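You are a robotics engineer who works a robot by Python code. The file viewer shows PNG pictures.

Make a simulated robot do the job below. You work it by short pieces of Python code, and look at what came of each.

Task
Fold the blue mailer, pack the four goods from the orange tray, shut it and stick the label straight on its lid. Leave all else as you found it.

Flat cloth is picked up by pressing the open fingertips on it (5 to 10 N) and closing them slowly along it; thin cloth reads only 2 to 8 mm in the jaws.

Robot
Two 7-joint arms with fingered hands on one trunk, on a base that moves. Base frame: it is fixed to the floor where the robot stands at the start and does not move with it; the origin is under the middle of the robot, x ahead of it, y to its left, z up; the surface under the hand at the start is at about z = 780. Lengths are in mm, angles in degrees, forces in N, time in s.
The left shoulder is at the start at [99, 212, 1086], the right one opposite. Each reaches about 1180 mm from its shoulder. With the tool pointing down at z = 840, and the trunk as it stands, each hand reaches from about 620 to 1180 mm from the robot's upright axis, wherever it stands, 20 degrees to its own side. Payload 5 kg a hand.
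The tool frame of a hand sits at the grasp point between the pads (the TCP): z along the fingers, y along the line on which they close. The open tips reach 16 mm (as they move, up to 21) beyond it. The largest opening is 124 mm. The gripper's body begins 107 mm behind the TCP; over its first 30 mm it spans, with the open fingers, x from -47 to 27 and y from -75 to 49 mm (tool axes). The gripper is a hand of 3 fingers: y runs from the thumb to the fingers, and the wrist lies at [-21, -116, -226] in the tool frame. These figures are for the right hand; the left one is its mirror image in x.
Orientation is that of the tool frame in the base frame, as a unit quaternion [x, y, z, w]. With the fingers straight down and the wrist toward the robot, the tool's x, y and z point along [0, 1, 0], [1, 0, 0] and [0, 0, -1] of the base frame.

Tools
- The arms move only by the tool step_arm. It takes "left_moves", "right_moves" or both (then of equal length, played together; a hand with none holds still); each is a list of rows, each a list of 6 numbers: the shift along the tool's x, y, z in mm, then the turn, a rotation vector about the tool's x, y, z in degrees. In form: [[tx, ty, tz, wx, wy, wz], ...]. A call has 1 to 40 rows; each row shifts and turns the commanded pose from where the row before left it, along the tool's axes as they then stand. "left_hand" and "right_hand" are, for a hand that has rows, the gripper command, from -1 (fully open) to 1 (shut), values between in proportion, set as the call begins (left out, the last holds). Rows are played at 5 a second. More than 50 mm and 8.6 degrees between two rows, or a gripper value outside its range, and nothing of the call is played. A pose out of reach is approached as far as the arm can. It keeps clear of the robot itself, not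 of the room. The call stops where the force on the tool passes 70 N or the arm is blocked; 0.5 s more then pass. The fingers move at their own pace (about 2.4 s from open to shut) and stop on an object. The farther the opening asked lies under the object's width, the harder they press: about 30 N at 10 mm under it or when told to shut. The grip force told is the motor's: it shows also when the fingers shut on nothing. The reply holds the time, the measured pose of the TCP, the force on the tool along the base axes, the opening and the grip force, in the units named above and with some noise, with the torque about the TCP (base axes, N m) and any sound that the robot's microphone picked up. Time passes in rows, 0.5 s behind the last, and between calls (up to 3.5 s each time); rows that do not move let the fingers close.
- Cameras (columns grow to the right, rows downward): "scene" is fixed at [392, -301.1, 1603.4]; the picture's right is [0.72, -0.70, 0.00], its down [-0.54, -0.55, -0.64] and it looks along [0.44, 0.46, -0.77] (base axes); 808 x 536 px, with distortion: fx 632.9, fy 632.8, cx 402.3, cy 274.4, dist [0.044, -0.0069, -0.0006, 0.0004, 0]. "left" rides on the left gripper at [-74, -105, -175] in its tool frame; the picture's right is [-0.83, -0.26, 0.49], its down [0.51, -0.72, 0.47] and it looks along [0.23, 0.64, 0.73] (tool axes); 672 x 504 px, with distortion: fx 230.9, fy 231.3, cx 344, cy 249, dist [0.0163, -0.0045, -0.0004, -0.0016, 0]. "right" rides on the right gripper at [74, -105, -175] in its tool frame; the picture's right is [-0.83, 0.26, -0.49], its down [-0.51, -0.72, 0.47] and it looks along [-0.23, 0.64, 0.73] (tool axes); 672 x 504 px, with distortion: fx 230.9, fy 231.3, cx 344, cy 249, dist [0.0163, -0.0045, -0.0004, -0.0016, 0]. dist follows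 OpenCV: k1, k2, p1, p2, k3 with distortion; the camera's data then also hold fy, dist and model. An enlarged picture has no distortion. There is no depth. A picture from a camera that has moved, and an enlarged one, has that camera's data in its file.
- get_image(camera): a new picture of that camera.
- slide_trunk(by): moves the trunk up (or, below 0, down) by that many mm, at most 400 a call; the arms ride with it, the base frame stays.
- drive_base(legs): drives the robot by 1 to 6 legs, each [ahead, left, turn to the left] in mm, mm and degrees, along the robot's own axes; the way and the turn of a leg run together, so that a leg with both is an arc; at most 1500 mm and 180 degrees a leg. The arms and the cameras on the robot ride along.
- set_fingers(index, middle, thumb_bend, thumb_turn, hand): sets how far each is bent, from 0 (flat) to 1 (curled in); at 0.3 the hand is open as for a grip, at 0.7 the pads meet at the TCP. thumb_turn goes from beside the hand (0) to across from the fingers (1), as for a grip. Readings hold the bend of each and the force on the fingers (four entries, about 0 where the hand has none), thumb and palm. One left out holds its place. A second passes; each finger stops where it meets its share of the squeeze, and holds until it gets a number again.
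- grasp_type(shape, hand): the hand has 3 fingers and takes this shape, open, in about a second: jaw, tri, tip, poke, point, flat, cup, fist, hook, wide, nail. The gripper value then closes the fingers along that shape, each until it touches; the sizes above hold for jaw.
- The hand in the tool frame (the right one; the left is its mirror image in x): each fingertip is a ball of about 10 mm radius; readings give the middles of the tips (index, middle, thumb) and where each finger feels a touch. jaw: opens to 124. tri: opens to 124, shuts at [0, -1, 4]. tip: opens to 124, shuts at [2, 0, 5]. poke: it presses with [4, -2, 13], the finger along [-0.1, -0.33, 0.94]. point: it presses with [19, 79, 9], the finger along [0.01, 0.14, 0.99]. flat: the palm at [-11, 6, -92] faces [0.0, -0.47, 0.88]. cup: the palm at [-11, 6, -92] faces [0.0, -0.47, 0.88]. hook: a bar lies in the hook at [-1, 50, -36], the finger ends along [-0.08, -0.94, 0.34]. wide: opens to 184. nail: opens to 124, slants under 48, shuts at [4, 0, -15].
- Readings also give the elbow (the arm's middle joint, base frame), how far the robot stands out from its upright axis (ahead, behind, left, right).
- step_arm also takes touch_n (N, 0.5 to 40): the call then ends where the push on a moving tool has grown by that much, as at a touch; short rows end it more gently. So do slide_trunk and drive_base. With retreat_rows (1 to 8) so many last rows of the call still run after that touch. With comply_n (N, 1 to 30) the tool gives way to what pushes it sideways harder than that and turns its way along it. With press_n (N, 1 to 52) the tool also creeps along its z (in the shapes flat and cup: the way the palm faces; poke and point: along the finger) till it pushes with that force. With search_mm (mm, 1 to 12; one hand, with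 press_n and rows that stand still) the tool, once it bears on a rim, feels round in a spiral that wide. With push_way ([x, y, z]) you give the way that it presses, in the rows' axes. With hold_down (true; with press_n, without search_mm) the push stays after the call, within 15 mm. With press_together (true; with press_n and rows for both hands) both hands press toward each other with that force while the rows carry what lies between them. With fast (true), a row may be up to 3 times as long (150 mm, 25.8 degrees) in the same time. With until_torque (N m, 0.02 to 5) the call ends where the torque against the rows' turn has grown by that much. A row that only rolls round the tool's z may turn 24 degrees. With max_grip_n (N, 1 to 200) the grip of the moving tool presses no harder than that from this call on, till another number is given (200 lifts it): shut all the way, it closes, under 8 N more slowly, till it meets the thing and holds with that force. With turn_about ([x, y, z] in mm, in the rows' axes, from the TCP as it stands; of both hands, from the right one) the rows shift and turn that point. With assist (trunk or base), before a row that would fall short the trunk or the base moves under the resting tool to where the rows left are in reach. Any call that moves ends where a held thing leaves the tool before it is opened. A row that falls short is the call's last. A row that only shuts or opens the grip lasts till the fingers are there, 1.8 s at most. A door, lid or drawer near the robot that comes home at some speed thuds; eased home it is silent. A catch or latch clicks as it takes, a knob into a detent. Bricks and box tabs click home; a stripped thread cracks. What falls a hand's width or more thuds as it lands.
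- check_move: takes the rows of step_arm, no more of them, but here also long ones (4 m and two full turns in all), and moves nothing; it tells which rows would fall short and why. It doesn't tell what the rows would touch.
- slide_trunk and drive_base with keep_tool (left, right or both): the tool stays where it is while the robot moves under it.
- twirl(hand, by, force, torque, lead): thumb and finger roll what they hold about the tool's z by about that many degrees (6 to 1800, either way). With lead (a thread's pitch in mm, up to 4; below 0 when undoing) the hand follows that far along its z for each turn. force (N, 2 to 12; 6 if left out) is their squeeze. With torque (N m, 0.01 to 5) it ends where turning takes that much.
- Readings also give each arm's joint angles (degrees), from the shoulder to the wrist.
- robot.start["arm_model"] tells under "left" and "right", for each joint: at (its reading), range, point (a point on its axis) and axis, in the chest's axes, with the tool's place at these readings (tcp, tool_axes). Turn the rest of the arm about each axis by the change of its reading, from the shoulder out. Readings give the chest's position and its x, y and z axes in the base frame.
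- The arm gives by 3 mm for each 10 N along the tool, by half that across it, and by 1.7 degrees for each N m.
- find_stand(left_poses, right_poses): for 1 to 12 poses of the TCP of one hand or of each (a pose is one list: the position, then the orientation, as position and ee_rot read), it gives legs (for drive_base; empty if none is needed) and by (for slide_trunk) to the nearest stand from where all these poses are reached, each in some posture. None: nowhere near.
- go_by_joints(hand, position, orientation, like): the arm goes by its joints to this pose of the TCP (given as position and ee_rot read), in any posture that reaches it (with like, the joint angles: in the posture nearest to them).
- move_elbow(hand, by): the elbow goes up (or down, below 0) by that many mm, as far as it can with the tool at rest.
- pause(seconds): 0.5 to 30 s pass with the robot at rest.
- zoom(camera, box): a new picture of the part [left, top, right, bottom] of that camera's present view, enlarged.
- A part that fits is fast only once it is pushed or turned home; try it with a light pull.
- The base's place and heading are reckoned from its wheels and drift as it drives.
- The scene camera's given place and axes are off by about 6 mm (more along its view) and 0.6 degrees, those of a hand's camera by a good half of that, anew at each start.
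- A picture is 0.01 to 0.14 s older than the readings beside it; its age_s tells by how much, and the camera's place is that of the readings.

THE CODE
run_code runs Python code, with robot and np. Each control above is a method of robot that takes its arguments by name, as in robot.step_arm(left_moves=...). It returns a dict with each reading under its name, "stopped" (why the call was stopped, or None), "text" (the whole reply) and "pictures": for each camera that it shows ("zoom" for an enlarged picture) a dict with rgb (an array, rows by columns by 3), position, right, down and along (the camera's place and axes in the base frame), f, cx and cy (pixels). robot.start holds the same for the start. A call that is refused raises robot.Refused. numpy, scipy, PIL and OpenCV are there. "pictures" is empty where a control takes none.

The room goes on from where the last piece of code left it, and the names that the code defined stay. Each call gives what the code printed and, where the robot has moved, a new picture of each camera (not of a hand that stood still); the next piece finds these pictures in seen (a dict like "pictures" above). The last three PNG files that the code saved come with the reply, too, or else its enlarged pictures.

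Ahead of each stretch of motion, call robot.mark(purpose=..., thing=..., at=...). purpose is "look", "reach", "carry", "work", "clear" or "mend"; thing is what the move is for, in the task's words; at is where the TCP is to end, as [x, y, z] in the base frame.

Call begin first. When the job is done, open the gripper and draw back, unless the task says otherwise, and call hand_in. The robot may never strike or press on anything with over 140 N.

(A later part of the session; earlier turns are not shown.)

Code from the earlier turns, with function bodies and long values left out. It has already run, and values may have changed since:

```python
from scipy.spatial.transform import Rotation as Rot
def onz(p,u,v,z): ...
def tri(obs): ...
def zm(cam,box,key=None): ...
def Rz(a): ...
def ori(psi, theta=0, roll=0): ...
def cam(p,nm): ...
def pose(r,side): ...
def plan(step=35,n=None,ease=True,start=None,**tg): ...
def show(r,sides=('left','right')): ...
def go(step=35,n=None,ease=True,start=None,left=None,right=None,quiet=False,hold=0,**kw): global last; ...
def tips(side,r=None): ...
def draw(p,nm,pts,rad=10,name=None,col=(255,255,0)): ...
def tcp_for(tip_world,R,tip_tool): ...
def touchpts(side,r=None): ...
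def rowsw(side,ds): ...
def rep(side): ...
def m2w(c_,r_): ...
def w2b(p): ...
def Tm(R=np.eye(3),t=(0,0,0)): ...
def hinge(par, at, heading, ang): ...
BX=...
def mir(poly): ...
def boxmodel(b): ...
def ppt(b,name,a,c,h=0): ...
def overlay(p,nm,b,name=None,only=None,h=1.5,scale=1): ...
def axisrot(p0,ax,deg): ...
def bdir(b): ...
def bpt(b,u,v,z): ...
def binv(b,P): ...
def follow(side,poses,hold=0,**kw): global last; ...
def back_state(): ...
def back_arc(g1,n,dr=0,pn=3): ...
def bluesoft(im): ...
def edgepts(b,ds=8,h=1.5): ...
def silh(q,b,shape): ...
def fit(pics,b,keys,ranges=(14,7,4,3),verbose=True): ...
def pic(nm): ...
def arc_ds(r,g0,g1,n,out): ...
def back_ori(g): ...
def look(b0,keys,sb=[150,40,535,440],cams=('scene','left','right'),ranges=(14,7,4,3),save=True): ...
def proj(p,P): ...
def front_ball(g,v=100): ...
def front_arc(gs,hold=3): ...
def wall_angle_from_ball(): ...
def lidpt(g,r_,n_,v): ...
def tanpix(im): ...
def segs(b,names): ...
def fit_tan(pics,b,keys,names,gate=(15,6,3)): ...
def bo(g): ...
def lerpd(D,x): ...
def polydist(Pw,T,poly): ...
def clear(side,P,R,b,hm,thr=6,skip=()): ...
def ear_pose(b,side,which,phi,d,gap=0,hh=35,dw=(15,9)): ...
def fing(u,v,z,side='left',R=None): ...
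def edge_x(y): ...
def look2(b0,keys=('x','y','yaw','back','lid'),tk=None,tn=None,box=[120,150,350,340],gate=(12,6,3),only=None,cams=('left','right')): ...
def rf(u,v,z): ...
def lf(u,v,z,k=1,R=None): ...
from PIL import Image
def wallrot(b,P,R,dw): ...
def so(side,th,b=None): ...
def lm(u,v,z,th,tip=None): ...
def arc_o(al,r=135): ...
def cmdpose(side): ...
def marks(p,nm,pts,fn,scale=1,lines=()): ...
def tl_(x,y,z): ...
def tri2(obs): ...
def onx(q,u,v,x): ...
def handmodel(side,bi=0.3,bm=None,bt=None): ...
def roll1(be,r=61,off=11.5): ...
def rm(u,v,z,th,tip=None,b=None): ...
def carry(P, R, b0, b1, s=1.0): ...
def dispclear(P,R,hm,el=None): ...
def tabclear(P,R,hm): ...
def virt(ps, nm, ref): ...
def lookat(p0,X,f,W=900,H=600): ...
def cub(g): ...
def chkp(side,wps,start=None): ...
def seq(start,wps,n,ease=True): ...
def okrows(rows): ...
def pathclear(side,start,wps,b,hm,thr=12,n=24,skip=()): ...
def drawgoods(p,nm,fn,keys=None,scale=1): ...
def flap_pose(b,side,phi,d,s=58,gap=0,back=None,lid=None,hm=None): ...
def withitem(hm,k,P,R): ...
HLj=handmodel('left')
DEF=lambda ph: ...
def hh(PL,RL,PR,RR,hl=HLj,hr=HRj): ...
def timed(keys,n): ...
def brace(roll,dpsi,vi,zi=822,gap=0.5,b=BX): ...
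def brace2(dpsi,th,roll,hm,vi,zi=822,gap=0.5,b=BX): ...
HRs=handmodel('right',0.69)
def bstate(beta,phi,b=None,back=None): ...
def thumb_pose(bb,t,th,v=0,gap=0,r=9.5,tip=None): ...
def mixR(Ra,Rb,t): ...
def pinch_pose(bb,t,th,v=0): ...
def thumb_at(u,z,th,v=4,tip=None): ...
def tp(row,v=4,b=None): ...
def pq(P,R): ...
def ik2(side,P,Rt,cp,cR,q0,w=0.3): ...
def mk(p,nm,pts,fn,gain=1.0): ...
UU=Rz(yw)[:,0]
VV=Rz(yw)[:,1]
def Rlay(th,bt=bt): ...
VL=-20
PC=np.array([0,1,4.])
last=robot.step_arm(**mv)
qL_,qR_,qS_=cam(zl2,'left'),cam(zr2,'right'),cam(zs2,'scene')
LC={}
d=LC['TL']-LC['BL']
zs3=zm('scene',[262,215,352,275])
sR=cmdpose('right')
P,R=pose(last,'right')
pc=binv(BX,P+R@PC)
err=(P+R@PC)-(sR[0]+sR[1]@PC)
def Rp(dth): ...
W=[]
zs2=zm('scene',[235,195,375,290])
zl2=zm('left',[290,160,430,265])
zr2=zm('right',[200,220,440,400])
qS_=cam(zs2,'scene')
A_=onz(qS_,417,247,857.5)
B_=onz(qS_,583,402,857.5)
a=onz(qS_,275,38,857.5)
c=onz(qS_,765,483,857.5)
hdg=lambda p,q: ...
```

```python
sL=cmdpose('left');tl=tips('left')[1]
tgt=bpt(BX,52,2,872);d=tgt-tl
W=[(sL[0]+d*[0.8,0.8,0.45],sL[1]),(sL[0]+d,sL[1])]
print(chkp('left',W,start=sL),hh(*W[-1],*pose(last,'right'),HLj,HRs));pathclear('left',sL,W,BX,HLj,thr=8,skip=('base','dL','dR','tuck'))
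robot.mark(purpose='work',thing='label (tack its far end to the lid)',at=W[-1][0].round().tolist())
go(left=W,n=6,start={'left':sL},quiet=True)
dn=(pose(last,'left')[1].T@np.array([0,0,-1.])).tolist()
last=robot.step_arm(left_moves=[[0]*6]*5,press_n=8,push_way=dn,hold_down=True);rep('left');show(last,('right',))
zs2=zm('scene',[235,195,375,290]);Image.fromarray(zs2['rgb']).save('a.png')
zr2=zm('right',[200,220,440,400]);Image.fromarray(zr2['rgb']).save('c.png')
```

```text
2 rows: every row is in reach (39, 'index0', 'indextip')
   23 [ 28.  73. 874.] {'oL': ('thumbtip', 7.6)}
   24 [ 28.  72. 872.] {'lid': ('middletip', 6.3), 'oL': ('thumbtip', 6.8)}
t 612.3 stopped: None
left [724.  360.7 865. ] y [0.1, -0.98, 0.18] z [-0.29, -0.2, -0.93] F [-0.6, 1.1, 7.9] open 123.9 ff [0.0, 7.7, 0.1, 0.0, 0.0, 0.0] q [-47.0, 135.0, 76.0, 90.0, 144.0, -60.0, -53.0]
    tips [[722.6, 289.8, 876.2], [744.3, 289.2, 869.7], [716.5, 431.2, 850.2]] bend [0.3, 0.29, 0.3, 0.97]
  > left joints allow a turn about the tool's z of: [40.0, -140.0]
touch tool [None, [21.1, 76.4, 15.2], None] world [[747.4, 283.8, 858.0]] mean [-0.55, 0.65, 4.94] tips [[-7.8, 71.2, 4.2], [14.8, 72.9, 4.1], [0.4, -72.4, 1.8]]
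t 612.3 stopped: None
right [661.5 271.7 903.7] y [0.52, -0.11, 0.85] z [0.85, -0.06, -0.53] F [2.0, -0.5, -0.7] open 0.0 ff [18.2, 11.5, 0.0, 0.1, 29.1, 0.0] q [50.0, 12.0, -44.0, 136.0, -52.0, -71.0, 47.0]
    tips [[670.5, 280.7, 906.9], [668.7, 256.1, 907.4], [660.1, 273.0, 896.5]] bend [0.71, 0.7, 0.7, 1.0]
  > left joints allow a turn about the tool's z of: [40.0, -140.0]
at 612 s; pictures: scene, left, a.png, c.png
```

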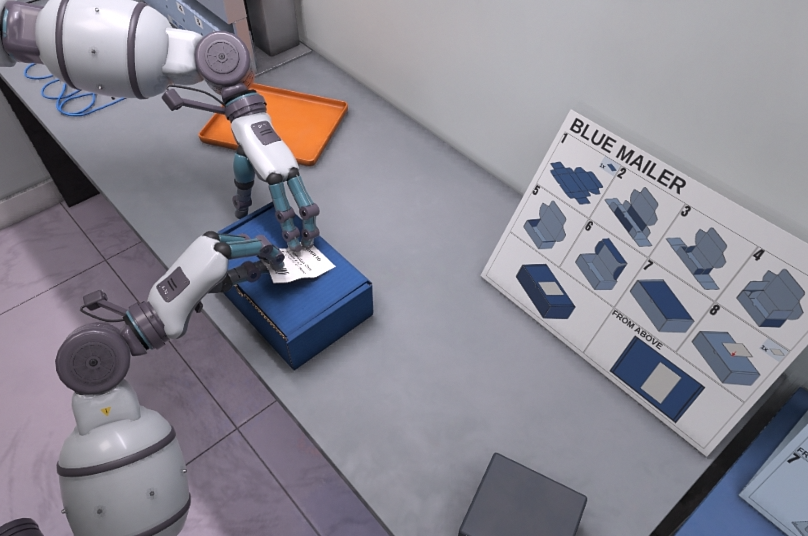

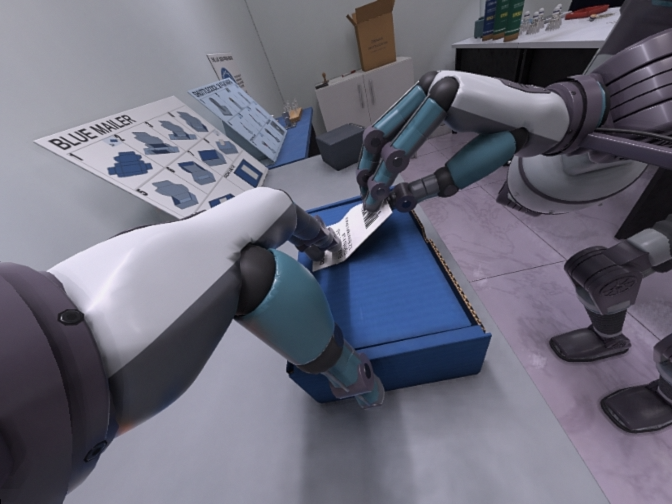

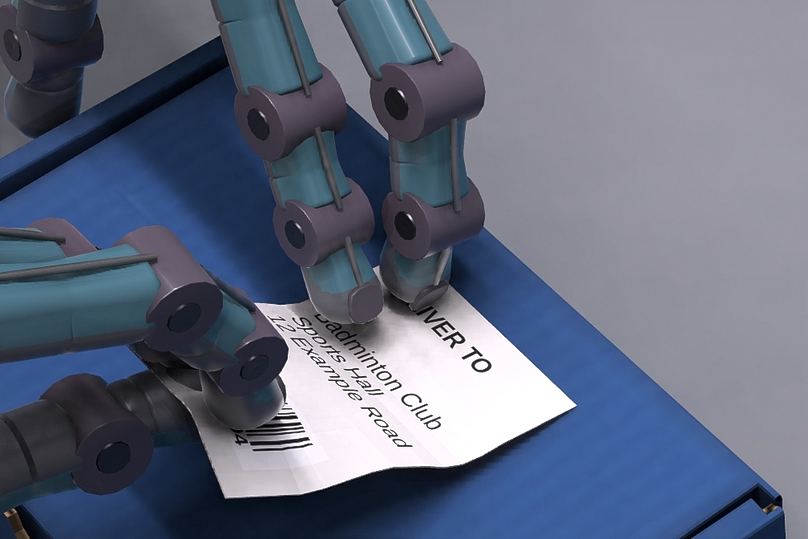

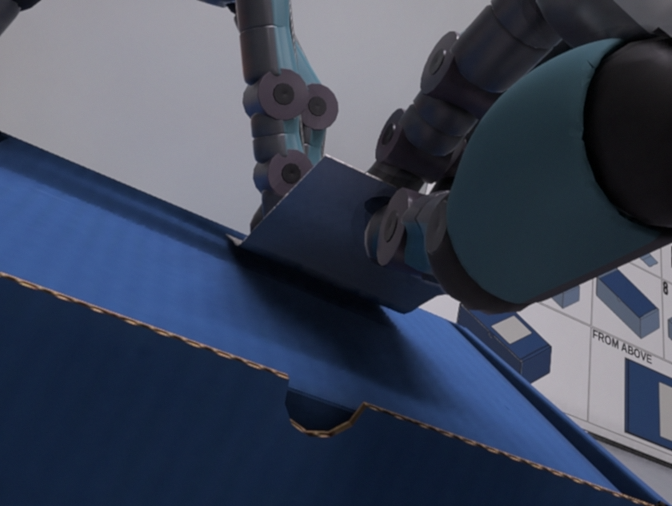

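```python
sR=cmdpose('right')
robot.mark(purpose='clear',thing='label',at=(sR[0]-UU*58+[0,0,14]).round().tolist())
ds=[(0.5,0),(0,0),(-1,1),(-4,1.5),(-8,1.5),(-11,2),(-13,2),(-12,3),(-9,3)]
rows=[np.r_[sR[1].T@(UU*a+[0,0,h]),0,0,0].tolist() for a,h in ds]
t=robot.check_move(right_moves=rows)['text'];print(t);assert 'every row' in t
last=robot.step_arm(right_moves=rows,right_hand=0.35);rep('right');show(last,('left',));print(last['right_elbow'])
zs2=zm('scene',[235,195,375,290]);Image.fromarray(zs2['rgb']).save('a.png')
zl2=zm('left',[290,160,460,290]);Image.fromarray(zl2['rgb']).save('b.png')
```

```text
every row is in reach
right fingertips at the last pose, as now bent (base frame): [[612.0, 282.0, 920.0], [611.0, 258.0, 922.0], [603.0, 275.0, 910.0]]
t 616.6 stopped: None
right [605.1 273.2 916.8] y [0.52, -0.11, 0.85] z [0.85, -0.06, -0.53] F [-0.2, -0.1, 0.5] open 41.3 ff [0.0, 0.0, 0.0, 0.1, 0.5, 0.0] q [50.0, 13.0, -51.0, 142.0, -56.0, -78.0, 46.0]
    tips [[625.7, 278.9, 939.2], [623.0, 254.4, 938.4], [592.6, 276.7, 888.5]] bend [0.57, 0.57, 0.57, 1.0]
  > right joints allow a turn about the tool's z of: [100.0, 0.0]
touch tool [None, None, [1.0, -21.1, 3.2]] world [[596.9, 276.3, 897.3]] mean None tips [[9.3, 29.1, 5.2], [-15.4, 29.7, 4.8], [0.3, -30.9, 4.2]]
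t 616.6 stopped: None
left [723.9 360.4 864.9] y [0.1, -0.98, 0.18] z [-0.29, -0.2, -0.93] F [-0.3, -0.1, 6.3] open 123.2 ff [0.0, 7.7, 0.0, 0.1, 0.1, 0.0] q [-47.0, 135.0, 76.0, 90.0, 144.0, -60.0, -53.0]
    tips [[722.5, 289.5, 876.1], [744.4, 290.3, 868.7], [716.4, 430.9, 850.1]] bend [0.3, 0.3, 0.3, 0.97]
  > right joints allow a turn about the tool's z of: [100.0, 0.0]
[233.1, -20.8, 632.0]
at 617 s; pictures: scene, right, a.png, b.png
```

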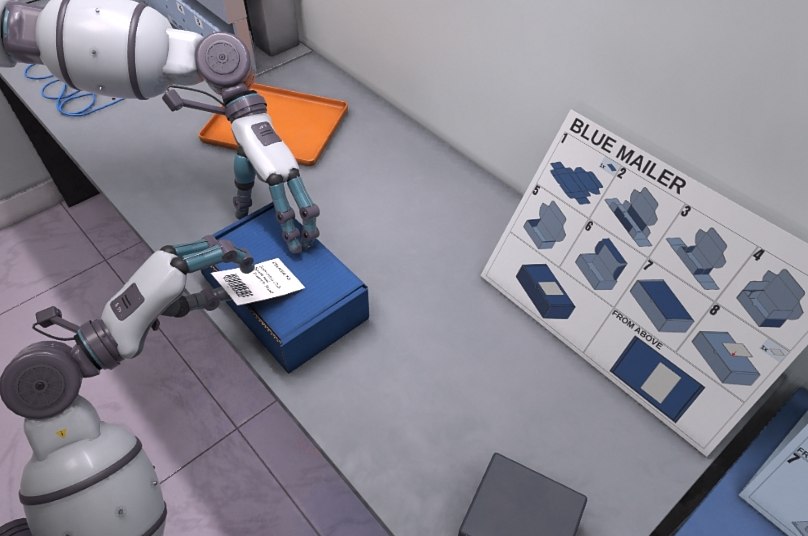

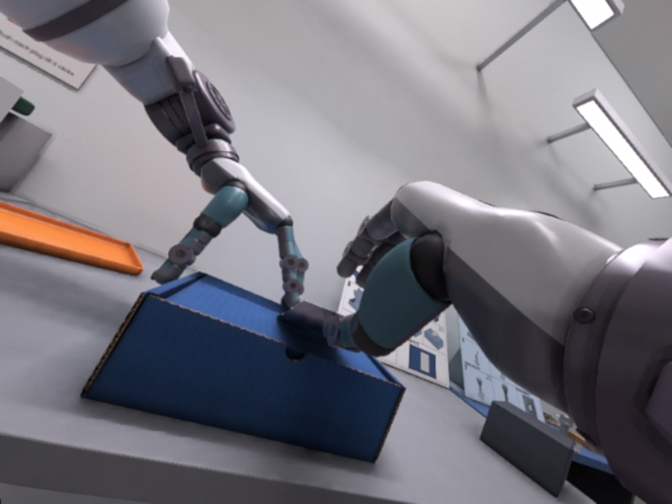

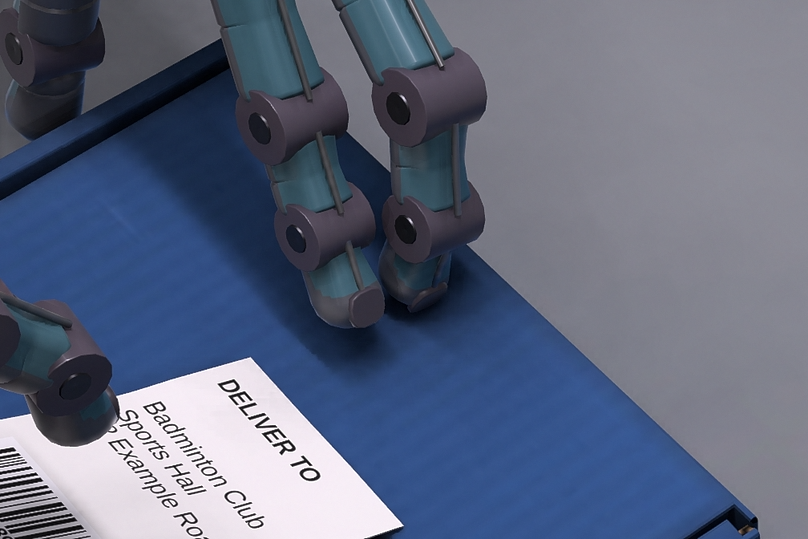

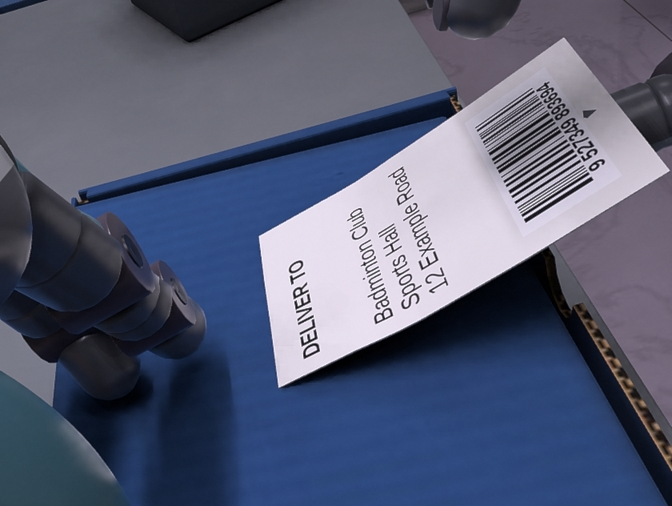

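```python
zs2=zm('scene',[185,200,385,380]);Image.fromarray(zs2['rgb']).save('a.png')
zr2=zm('right',[270,275,390,365]);Image.fromarray((np.clip(zr2['rgb']/255.,0,1)**0.7*255).astype(np.uint8)).save('b.png')
zl3=zm('left',[380,155,490,238]);Image.fromarray(zl3['rgb']).save('c.png')
ps_=[(zm('scene',[180,170,400,390]),'scene'),(pic('left'),'left'),(pic('right'),'right')]
b3=fit(ps_,dict(BX,x=689,yaw=-4),['x','y','yaw','back','front'])
```

```text
{'x': '685.0±0.2', 'y': '289.2±0.2', 'yaw': '-2.5±0.1', 'back': '85.3±0.2', 'front': '94.3±0.3'} n 523 med 1.11
at 617 s; pictures: a.png, b.png, c.png
```

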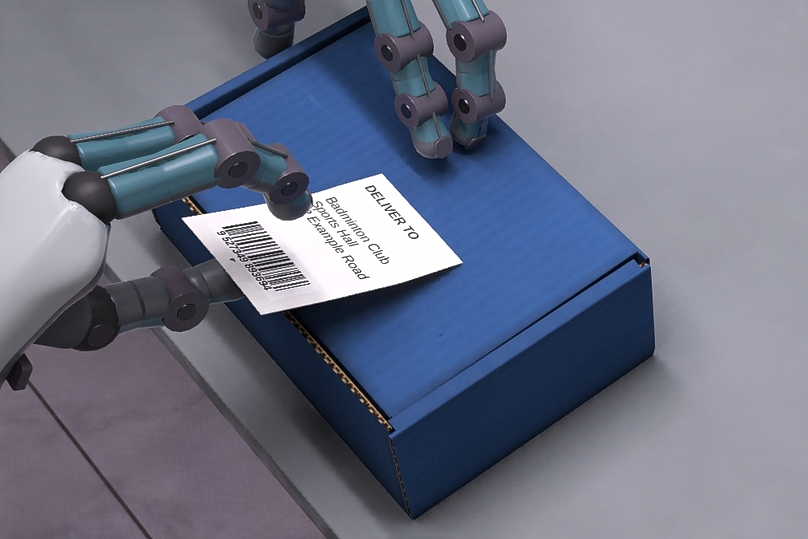

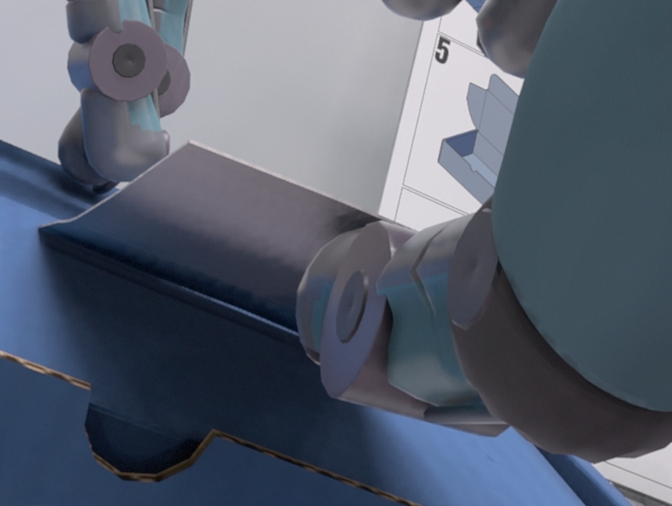

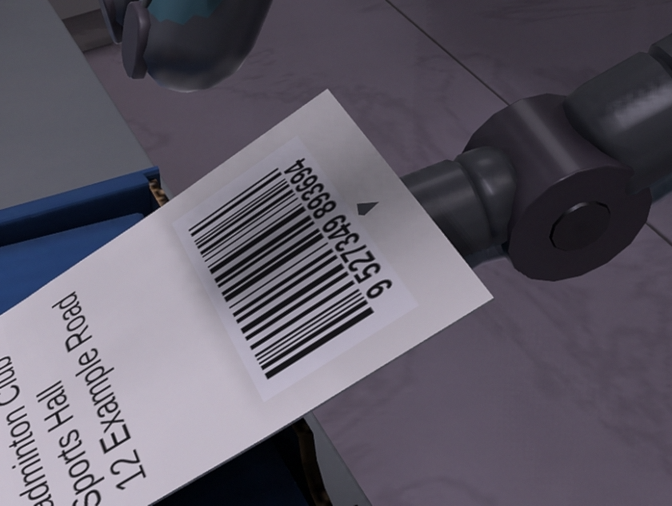

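```python
qS_,qR_,qL_=cam(zs2,'scene'),cam(zr2,'right'),cam(zl3,'left')
a=onz(qS_,368,8,857.5);c=onz(qS_,637,254,857.5);print('hinge',a,c,hdg(a,c),np.linalg.norm(a-c))
BX.update(x=685.3,y=289.2,yaw=hdg(a,c),back=85.0,lid=95.5,front=93);yw=BX['yaw'];UU=Rz(yw)[:,0];VV=Rz(yw)[:,1]
print(binv(BX,a),binv(BX,c))
LC={}
for k,o in {'TL':[(qR_,40,229),(qS_,383,174)],'BL':[(qR_,190,141),(qS_,181,216),(qL_,493,297)],'BR':[(qS_,261,315),(qL_,328,90)]}.items():
    X,res=tri(o);LC[k]=X;print(k,binv(BX,X).round(1),res)
A_=onz(qS_,383,174,857);B_=onz(qS_,463,263,857);print(binv(BX,A_),binv(BX,B_),np.linalg.norm(A_-B_),hdg(A_,B_))
print('near edge heading',hdg(LC['BL'],LC['BR']));print([binv(BX,t_).round(1) for t_ in tips('right')],[binv(BX,t_).round(1) for t_ in tips('left')])
```

```text
hinge [766.  408.7 857.5] [758.  171.9 857.5] -1.9311535377295996 236.94338484289725
[ 76.6 122.2 857.5] [  76.6 -114.8  857.5]
TL [ 11.8  14.6 857.4] [array([0., 0.]), array([-0., -0.])]
BL [-92.4  21.6 900.5] [array([-8.3,  2.5]), array([2. , 0.2]), array([ 5., -9.])]
BR [-96.1 -53.8 900. ] [array([ 1.1, -0.3]), array([ 2.8, -0.4])]
[ 12.   14.9 857. ] [  7.9 -60.6 857. ] 75.68719170895127 -5.002787081490055
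near edge heading -4.738115763148258
[array([-59.2, -12.3, 939.2]), array([-61.1, -36.9, 938.4]), array([-92.3, -15.7, 888.5])] [array([ 37.2,   1.6, 876.1]), array([ 59. ,   3.1, 868.7]), array([ 26.3, 142.7, 850.1])]
at 617 s; pictures: none, as the robot has not moved
```

```python
BX.update(yaw=-2.3,x=685.0);yw=BX['yaw'];UU=Rz(yw)[:,0];VV=Rz(yw)[:,1]
UH=binv(BX,(a+c)/2)[0];print('hinge top edge u',UH)
sL=cmdpose('left');RLp=ori(yw-90,-4,-1);mt=np.array([15.3,72.3,4.6])
PLh=tcp_for(bpt(BX,UH-29,40,905),RLp,mt)
WL=[(sL[0]+[0,3,16],sL[1]),(PLh,RLp)]
mv=plan(n=9,start={'left':sL},left=WL);mv['right_moves']=[[0]*6]*len(mv['left_moves'])
t=robot.check_move(**mv)['text'];print(t);assert 'every row' in t
robot.mark(purpose='mend',thing='label (pinch it again)',at=pose(last,'right')[0].round().tolist())
last=robot.step_arm(**mv,right_hand=1,max_grip_n=10);rep('right');show(last,('left',))
zs2=zm('scene',[185,200,385,380]);Image.fromarray(zs2['rgb']).save('a.png')
zr2=zm('right',[200,220,440,400]);Image.fromarray((np.clip(zr2['rgb']/255.,0,1)**0.7*255).astype(np.uint8)).save('b.png')
```

```text
hinge top edge u 76.85666071911466
every row is in reach
left fingertips at the last pose, as now bent (base frame): [[711.0, 330.0, 906.0], [734.0, 328.0, 905.0], [725.0, 472.0, 918.0]]
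right fingertips at the last pose, as now bent (base frame): [[624.0, 279.0, 940.0], [622.0, 255.0, 939.0], [591.0, 276.0, 889.0]]
t 618.9 stopped: None
right [605.6 273.  916.3] y [0.52, -0.11, 0.85] z [0.85, -0.06, -0.53] F [-1.1, 0.5, 0.1] open 13.9 ff [0.0, 0.1, 0.0, 0.0, 0.5, 0.0] q [50.0, 13.0, -51.0, 142.0, -56.0, -78.0, 46.0]
    tips [[612.5, 280.8, 920.2], [611.6, 256.2, 919.4], [595.1, 275.7, 895.7]] bend [0.71, 0.71, 0.6, 1.0]
  > left joints allow a turn about the tool's z of: [60.0, -150.0]
  > right joints allow a turn about the tool's z of: [100.0, 0.0]
touch tool [None, None, [1.1, -12.6, 0.5]] world [[599.6, 275.4, 905.4]] mean None tips [[8.7, 6.0, 3.3], [-15.8, 7.6, 4.4], [0.3, -23.2, 1.9]]
t 618.9 stopped: None
left [723.9 399.1 914.8] y [-0.04, -1.0, -0.07] z [-0.02, 0.07, -1.0] F [0.3, 0.6, 0.0] open 123.8 ff [0.0, 0.0, 0.1, 0.0, 0.0, 0.1] q [-35.0, 134.0, 71.0, 98.0, 128.0, -61.0, -51.0]
    tips [[713.0, 328.8, 905.8], [736.0, 328.9, 904.5], [727.4, 471.4, 918.0]] bend [0.3, 0.3, 0.3, 0.97]
  > left joints allow a turn about the tool's z of: [60.0, -150.0]
  > right joints allow a turn about the tool's z of: [100.0, 0.0]
at 619 s; pictures: scene, right, left, a.png, b.png
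```

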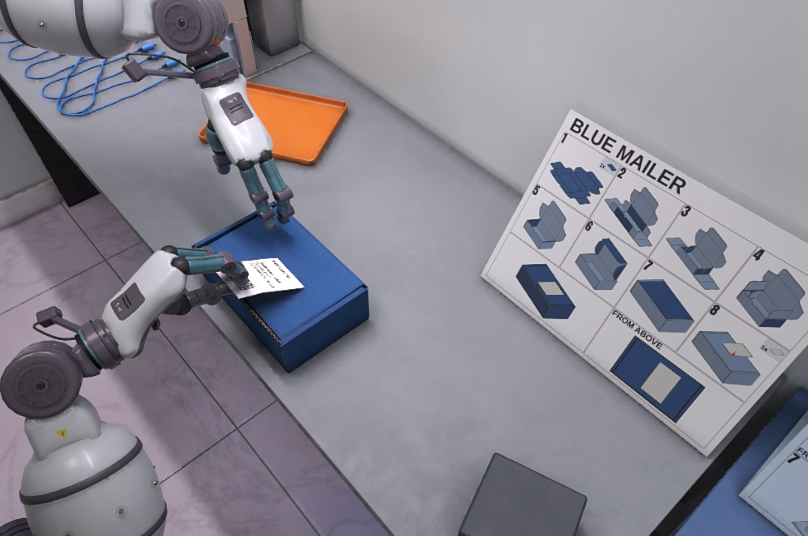

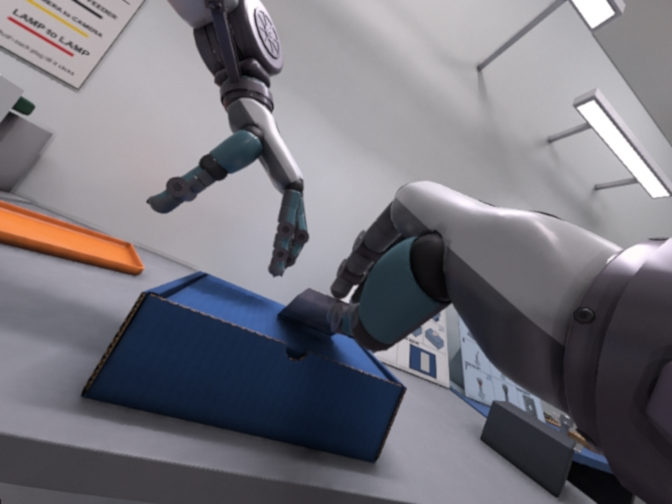

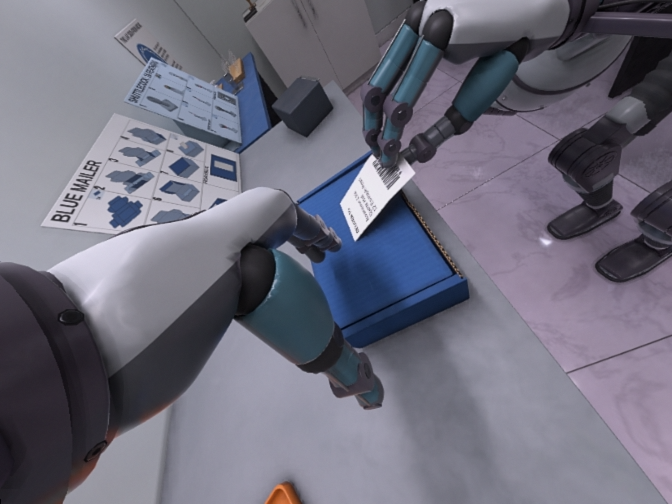

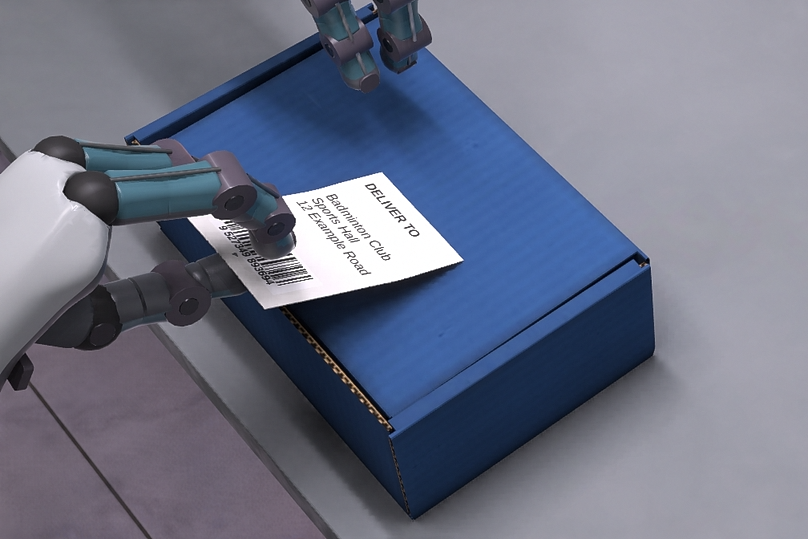

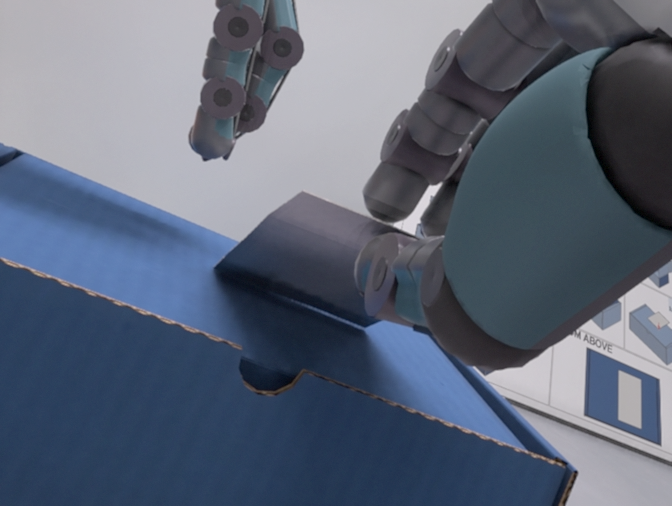

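```python
last=robot.pause(seconds=0.8);rep('right')
zs2=zm('scene',[185,200,385,380]);Image.fromarray(zs2['rgb']).save('a.png')
zr2=zm('right',[200,220,440,400]);Image.fromarray((np.clip(zr2['rgb']/255.,0,1)**0.7*255).astype(np.uint8)).save('b.png')
zl2=zm('left',[320,130,450,250]);Image.fromarray(zl2['rgb']).save('c.png')
```

```text
t 619.9 stopped: None
right [605.6 273.2 916.4] y [0.52, -0.11, 0.85] z [0.85, -0.06, -0.53] F [0.3, 0.3, -0.1] open 2.8 ff [3.9, 1.9, 0.0, 0.0, 3.9, 0.0] q [50.0, 13.0, -51.0, 142.0, -56.0, -78.0, 46.0]
    tips [[608.8, 281.7, 914.9], [608.1, 258.2, 915.1], [599.5, 275.5, 902.2]] bend [0.72, 0.72, 0.64, 1.0]
touch tool [[8.0, -7.2, 3.4], [-12.1, -5.4, 3.1], [1.4, -6.9, 2.9]] world [[605.6, 281.7, 909.0], [604.1, 261.6, 909.5], [604.6, 275.2, 909.1]] mean [-0.21, 0.01, -0.15] tips [[8.7, -0.5, 3.0], [-14.7, 1.8, 3.7], [0.7, -15.4, 2.2]]
at 620 s; pictures: scene, right, a.png, b.png, c.png
```

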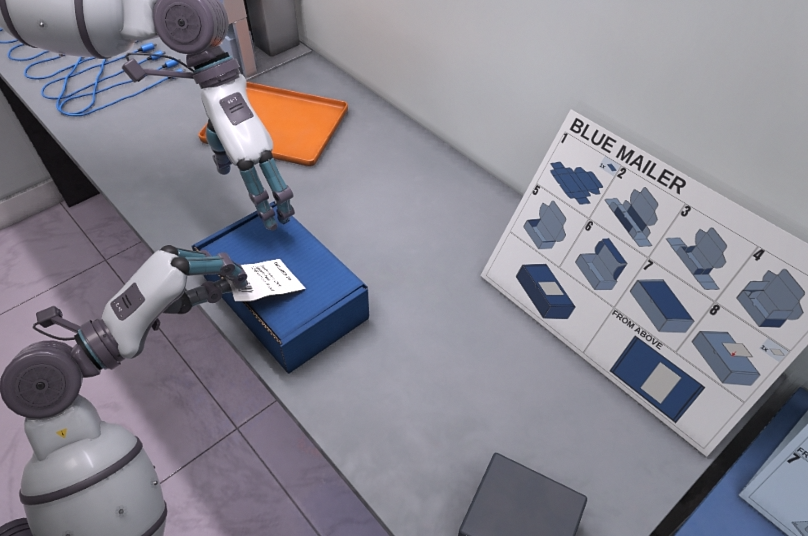

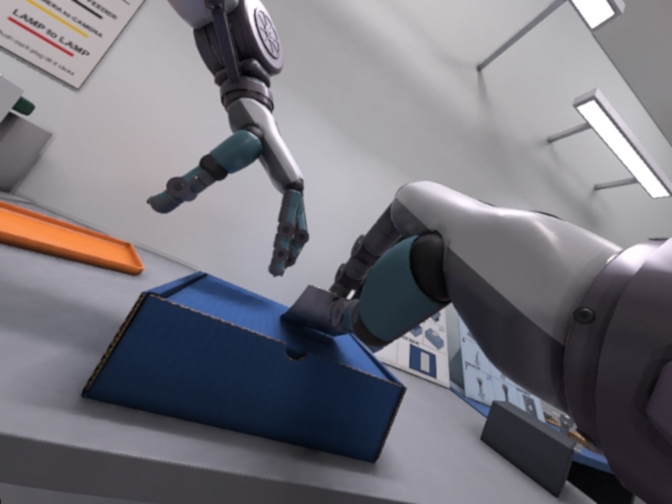

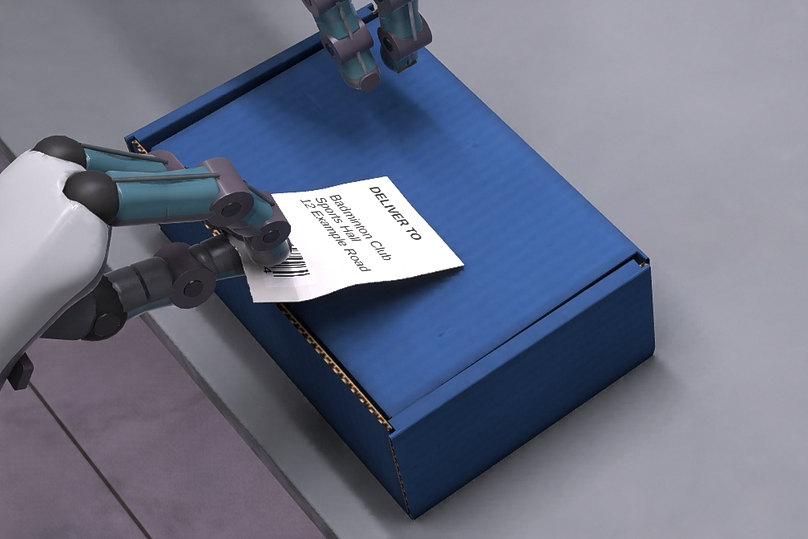

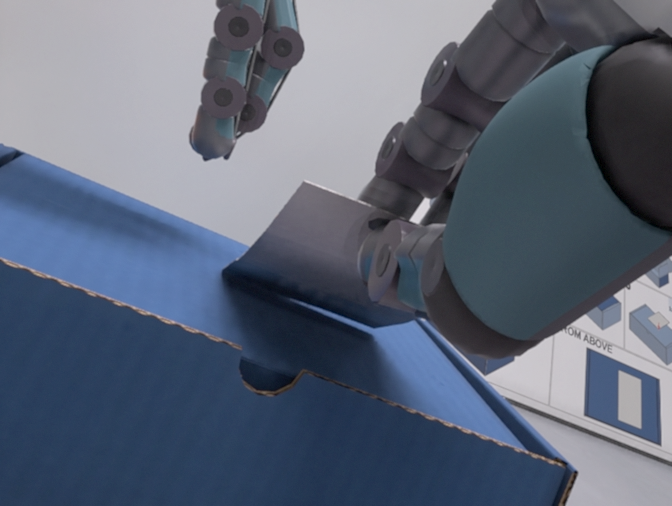

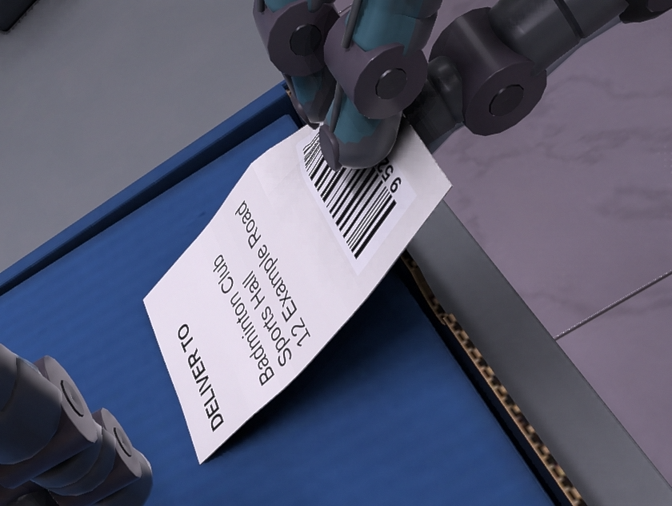

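```python
qS_,qR_,qL_=cam(zs2,'scene'),cam(zr2,'right'),cam(zl2,'left');LC={}
for k,o in {'TL':[(qS_,387,177),(qL_,202,464)],'TR':[(qS_,464,266),(qL_,143,300)],'BL':[(qR_,304,181),(qL_,452,186)]}.items():
    X,res=tri(o);LC[k]=X;print(k,binv(BX,X).round(1),res)
h_=hdg(LC['TL'],LC['TR']);fm=(LC['TL']+LC['TR'])/2
P,R=pose(last,'right');PC=np.array([0,-7,3.]);pc=P+R@PC;print('heading',h_,'far mid',binv(BX,fm),'pinch',binv(BX,pc),'chord',np.linalg.norm(fm-pc))
sR=cmdpose('right');err=pc-(sR[0]+sR[1]@PC)
dy=yw-h_;rel=Rz(-yw)@Rz(dy)@(fm-pc);print(dy,rel);ch=np.hypot(rel[0],rel[2])
UF=UH-20.0;pit=np.radians(37.5)
Rn=Rot.from_rotvec(VV*np.radians(-10)).as_matrix()@Rz(dy)@sR[1]
ph=bpt(BX,UF-ch*np.cos(pit),VL-rel[1],857+9+ch*np.sin(pit));print(binv(BX,ph))
Rm=mixR(sR[1],Rn,0.6)
W=[(tcp_for(pc+UU*12+[0,0,18]-err,Rm,PC),Rm),(tcp_for(ph-err,Rn,PC),Rn)]
print(chkp('right',W,start=sR),hh(*pose(last,'left'),*W[-1],HLj,HRs))
robot.mark(purpose='mend',thing='label (carry it back to its place)',at=W[-1][0].round().tolist())
go(right=W,n=8,start={'right':sR},quiet=True);rep('right')
zs2=zm('scene',[235,195,375,290]);Image.fromarray(zs2['rgb']).save('a.png')
zr2=zm('right',[200,220,440,400]);Image.fromarray((np.clip(zr2['rgb']/255.,0,1)**0.7*255).astype(np.uint8)).save('b.png')
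zl2=zm('left',[280,140,420,260]);Image.fromarray(zl2['rgb']).save('c.png')
```

```text
TL [ 13.1  13.2 855.4] [array([-0.1,  0.1]), array([-0.2,  0.1])]
TR [  7.9 -62.8 857.5] [array([ 0.4, -0.3]), array([ 0.6, -0.2])]
BL [-85.   22.4 912.5] [array([-2.5,  0.8]), array([-1.2, -3. ])]
heading -6.204361985123214 far mid [ 10.5 -24.8 856.4] pinch [-79.8 -18.6 908.9] chord 104.64527708893785
3.904361985123214 [ 90.5   0.  -52.5]
[-26.2 -20.  929.7]
2 rows: every row is in reach (56, 'index1', 'indextip')
t 622.1 stopped: None
right [657.2 270.1 937.1] y [0.37, -0.06, 0.93] z [0.93, -0.0, -0.38] F [0.3, 0.0, 0.0] open 0.0 ff [5.3, 2.3, 0.0, 0.0, 7.0, 0.0] q [53.0, 19.0, -48.0, 138.0, -56.0, -66.0, 56.0]
    tips [[661.1, 277.4, 936.3], [662.1, 253.5, 936.7], [654.3, 272.7, 922.2]] bend [0.71, 0.72, 0.66, 1.0]
  > right joints allow a turn about the tool's z of: [120.0, -330.0]
touch tool [[7.3, -7.0, 2.7], [-13.2, -4.9, 3.6], [2.1, -6.8, 3.9]] world [[657.3, 277.8, 930.0], [658.4, 257.2, 930.4], [658.3, 272.6, 929.5]] mean None tips [[7.3, 0.3, 3.9], [-16.5, 2.5, 4.7], [1.7, -15.0, 2.9]]
at 622 s; pictures: scene, right, a.png, b.png, c.png
```

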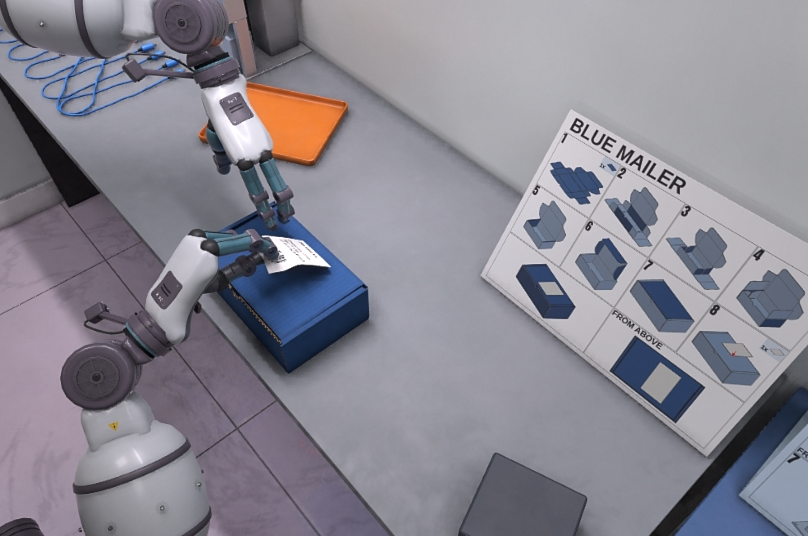

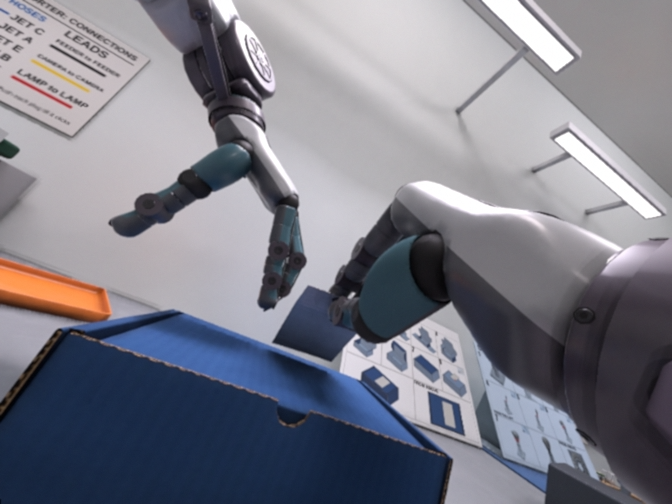

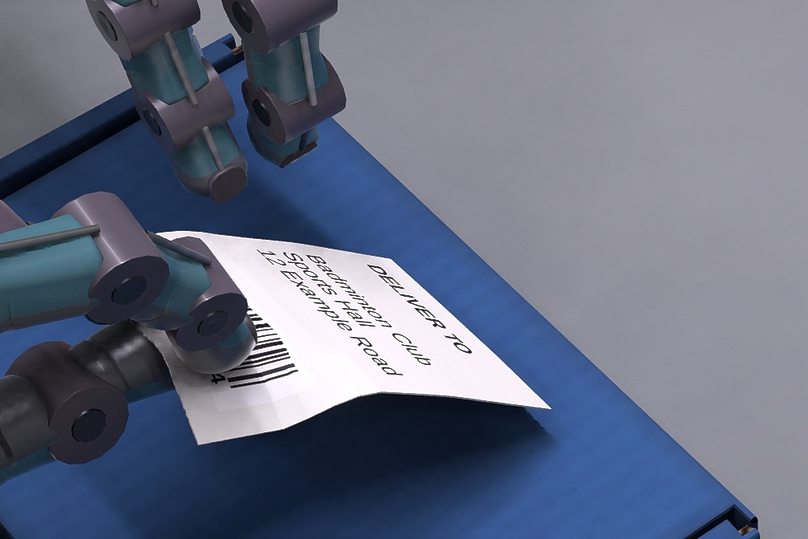

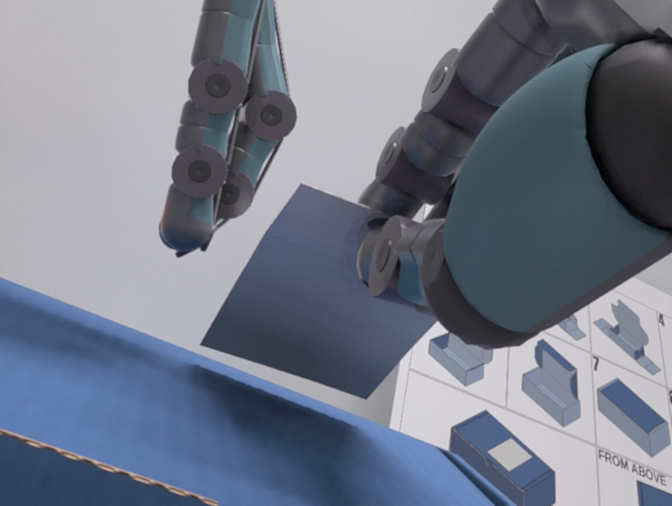

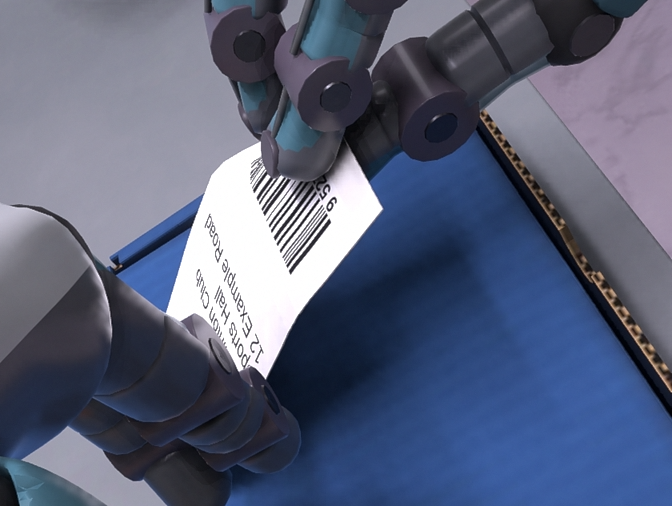

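```python
qS_,qR_,qL_=cam(zs2,'scene'),cam(zr2,'right'),cam(zl2,'left');LC={}
for k,o in {'TL':[(qS_,391,258),(qR_,200,344)],'TR':[(qS_,551,409),(qR_,365,399)],'BL':[(qR_,301,183),(qL_,383,210)]}.items():
    X,res=tri(o);LC[k]=X;print(k,binv(BX,X).round(1),res)
print('far edge heading',hdg(LC['TL'],LC['TR']),np.linalg.norm(LC['TL']-LC['TR']))
def hingeline(p,x0,x1,guess):
    m=bluesoft(p['rgb']);q=cam(p,'scene');pts=[]
    for x in range(x0,x1,6):
        y0=int(guess(x));col=m[y0-14:y0+14,x];j=[i for i in range(len(col)-1) if col[i]<0.5<=col[i+1]]
        if len(j)==1: i=j[0];pts.append(onz(q,x,y0-14+i+(0.5-col[i])/(col[i+1]-col[i]),857.5))
    pts=np.array(pts);k=np.polyfit(pts[:,1],pts[:,0],1);return -np.degrees(np.arctan(k[0])),np.polyval(k,BX['y']),len(pts),np.std(pts[:,0]-np.polyval(k,pts[:,1]))
print(hingeline(zs2,345,720,lambda x:122+(x-335)*(503-122)/(738-335)))
P,R=pose(last,'right');print('pinch',binv(BX,P+R@PC))
```

```text
TL [ 58.9  13.  865.2] [array([0.5, 1.3]), array([-0.3, -0.9])]
TR [ 57.3 -62.5 868.9] [array([-0., -0.]), array([0., 0.])]
BL [-32.4  19.  930.3] [array([-1.7,  0.7]), array([-0.8, -2.2])]
far edge heading -3.462452636054863 75.51581680802771
(np.float64(-2.788344670426994), np.float64(766.6603992542401), 63, np.float64(0.03661333338790391))
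pinch [-26.9 -19.8 929.5]
at 622 s; pictures: none, as the robot has not moved
```

```python
BX.update(yaw=-2.8);yw=BX['yaw'];UU=Rz(yw)[:,0];VV=Rz(yw)[:,1]
sR=cmdpose('right');P,R=pose(last,'right');pcw=P+R@PC;err=pcw-(sR[0]+sR[1]@PC);pc=binv(BX,pcw)
b_=LC['TL']-LC['TR'];b_/=np.linalg.norm(b_);ax=np.cross(b_,VV);Rc=Rot.from_rotvec(ax).as_matrix()
rel=Rz(-yw)@Rc@((LC['TL']+LC['TR'])/2-pcw);print(np.degrees(ax),rel,pc)
vp=VL-rel[1];W=[]
for u_,z_,dth in ((62.5-rel[0],857.5-rel[2]+2,0),(-25.5,910,7),(-28.5,899,15)):
    R_=Rot.from_rotvec(VV*np.radians(dth)).as_matrix()@Rc@sR[1];W.append((tcp_for(bpt(BX,u_,vp,z_)-err,R_,PC),R_))
print(chkp('right',W,start=sR),clear('right',*W[-1],BX,handmodel('right',0.57),thr=20,skip=('tuck','dL','dR')))
robot.mark(purpose='carry',thing='label (lay its far end on the lid)',at=W[-1][0].round().tolist())
go(right=W,n=9,start={'right':sR},quiet=True);rep('right')
zs2=zm('scene',[235,195,375,290]);Image.fromarray(zs2['rgb']).save('a.png')
zr2=zm('right',[200,220,440,400]);Image.fromarray((np.clip(zr2['rgb']/255.,0,1)**0.7*255).astype(np.uint8)).save('b.png')
zl2=zm('left',[280,140,420,260]);Image.fromarray(zl2['rgb']).save('c.png')
```

```text
[ 2.8 -0.1  0.7] [ 85.   -0.2 -62.6] [-26.7 -20.  929.5]
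3 rows: every row is in reach {'front': ('thumb0', 15.5), 'lid': ('thumbtip', 13.6)}
t 624.5 stopped: None
right [656.5 271.  906.9] y [0.6, -0.12, 0.79] z [0.8, 0.03, -0.6] F [0.0, -0.7, -0.1] open 0.0 ff [5.6, 2.4, 0.0, 0.0, 7.8, 0.1] q [54.0, 15.0, -45.0, 139.0, -41.0, -77.0, 49.0]
    tips [[660.3, 280.8, 905.5], [661.0, 254.5, 904.2], [650.0, 274.5, 893.5]] bend [0.71, 0.72, 0.66, 1.0]
  > right joints allow a turn about the tool's z of: [100.0, -340.0]
touch tool [[8.9, -6.8, 2.5], [-11.9, -5.6, 3.9], [2.3, -7.7, 3.9]] world [[654.8, 280.7, 901.0], [655.8, 260.0, 898.8], [655.1, 274.3, 898.7]] mean None tips [[9.7, 0.0, 4.2], [-16.5, 2.5, 4.7], [1.7, -15.0, 2.9]]
at 624 s; pictures: scene, right, a.png, b.png, c.png
```

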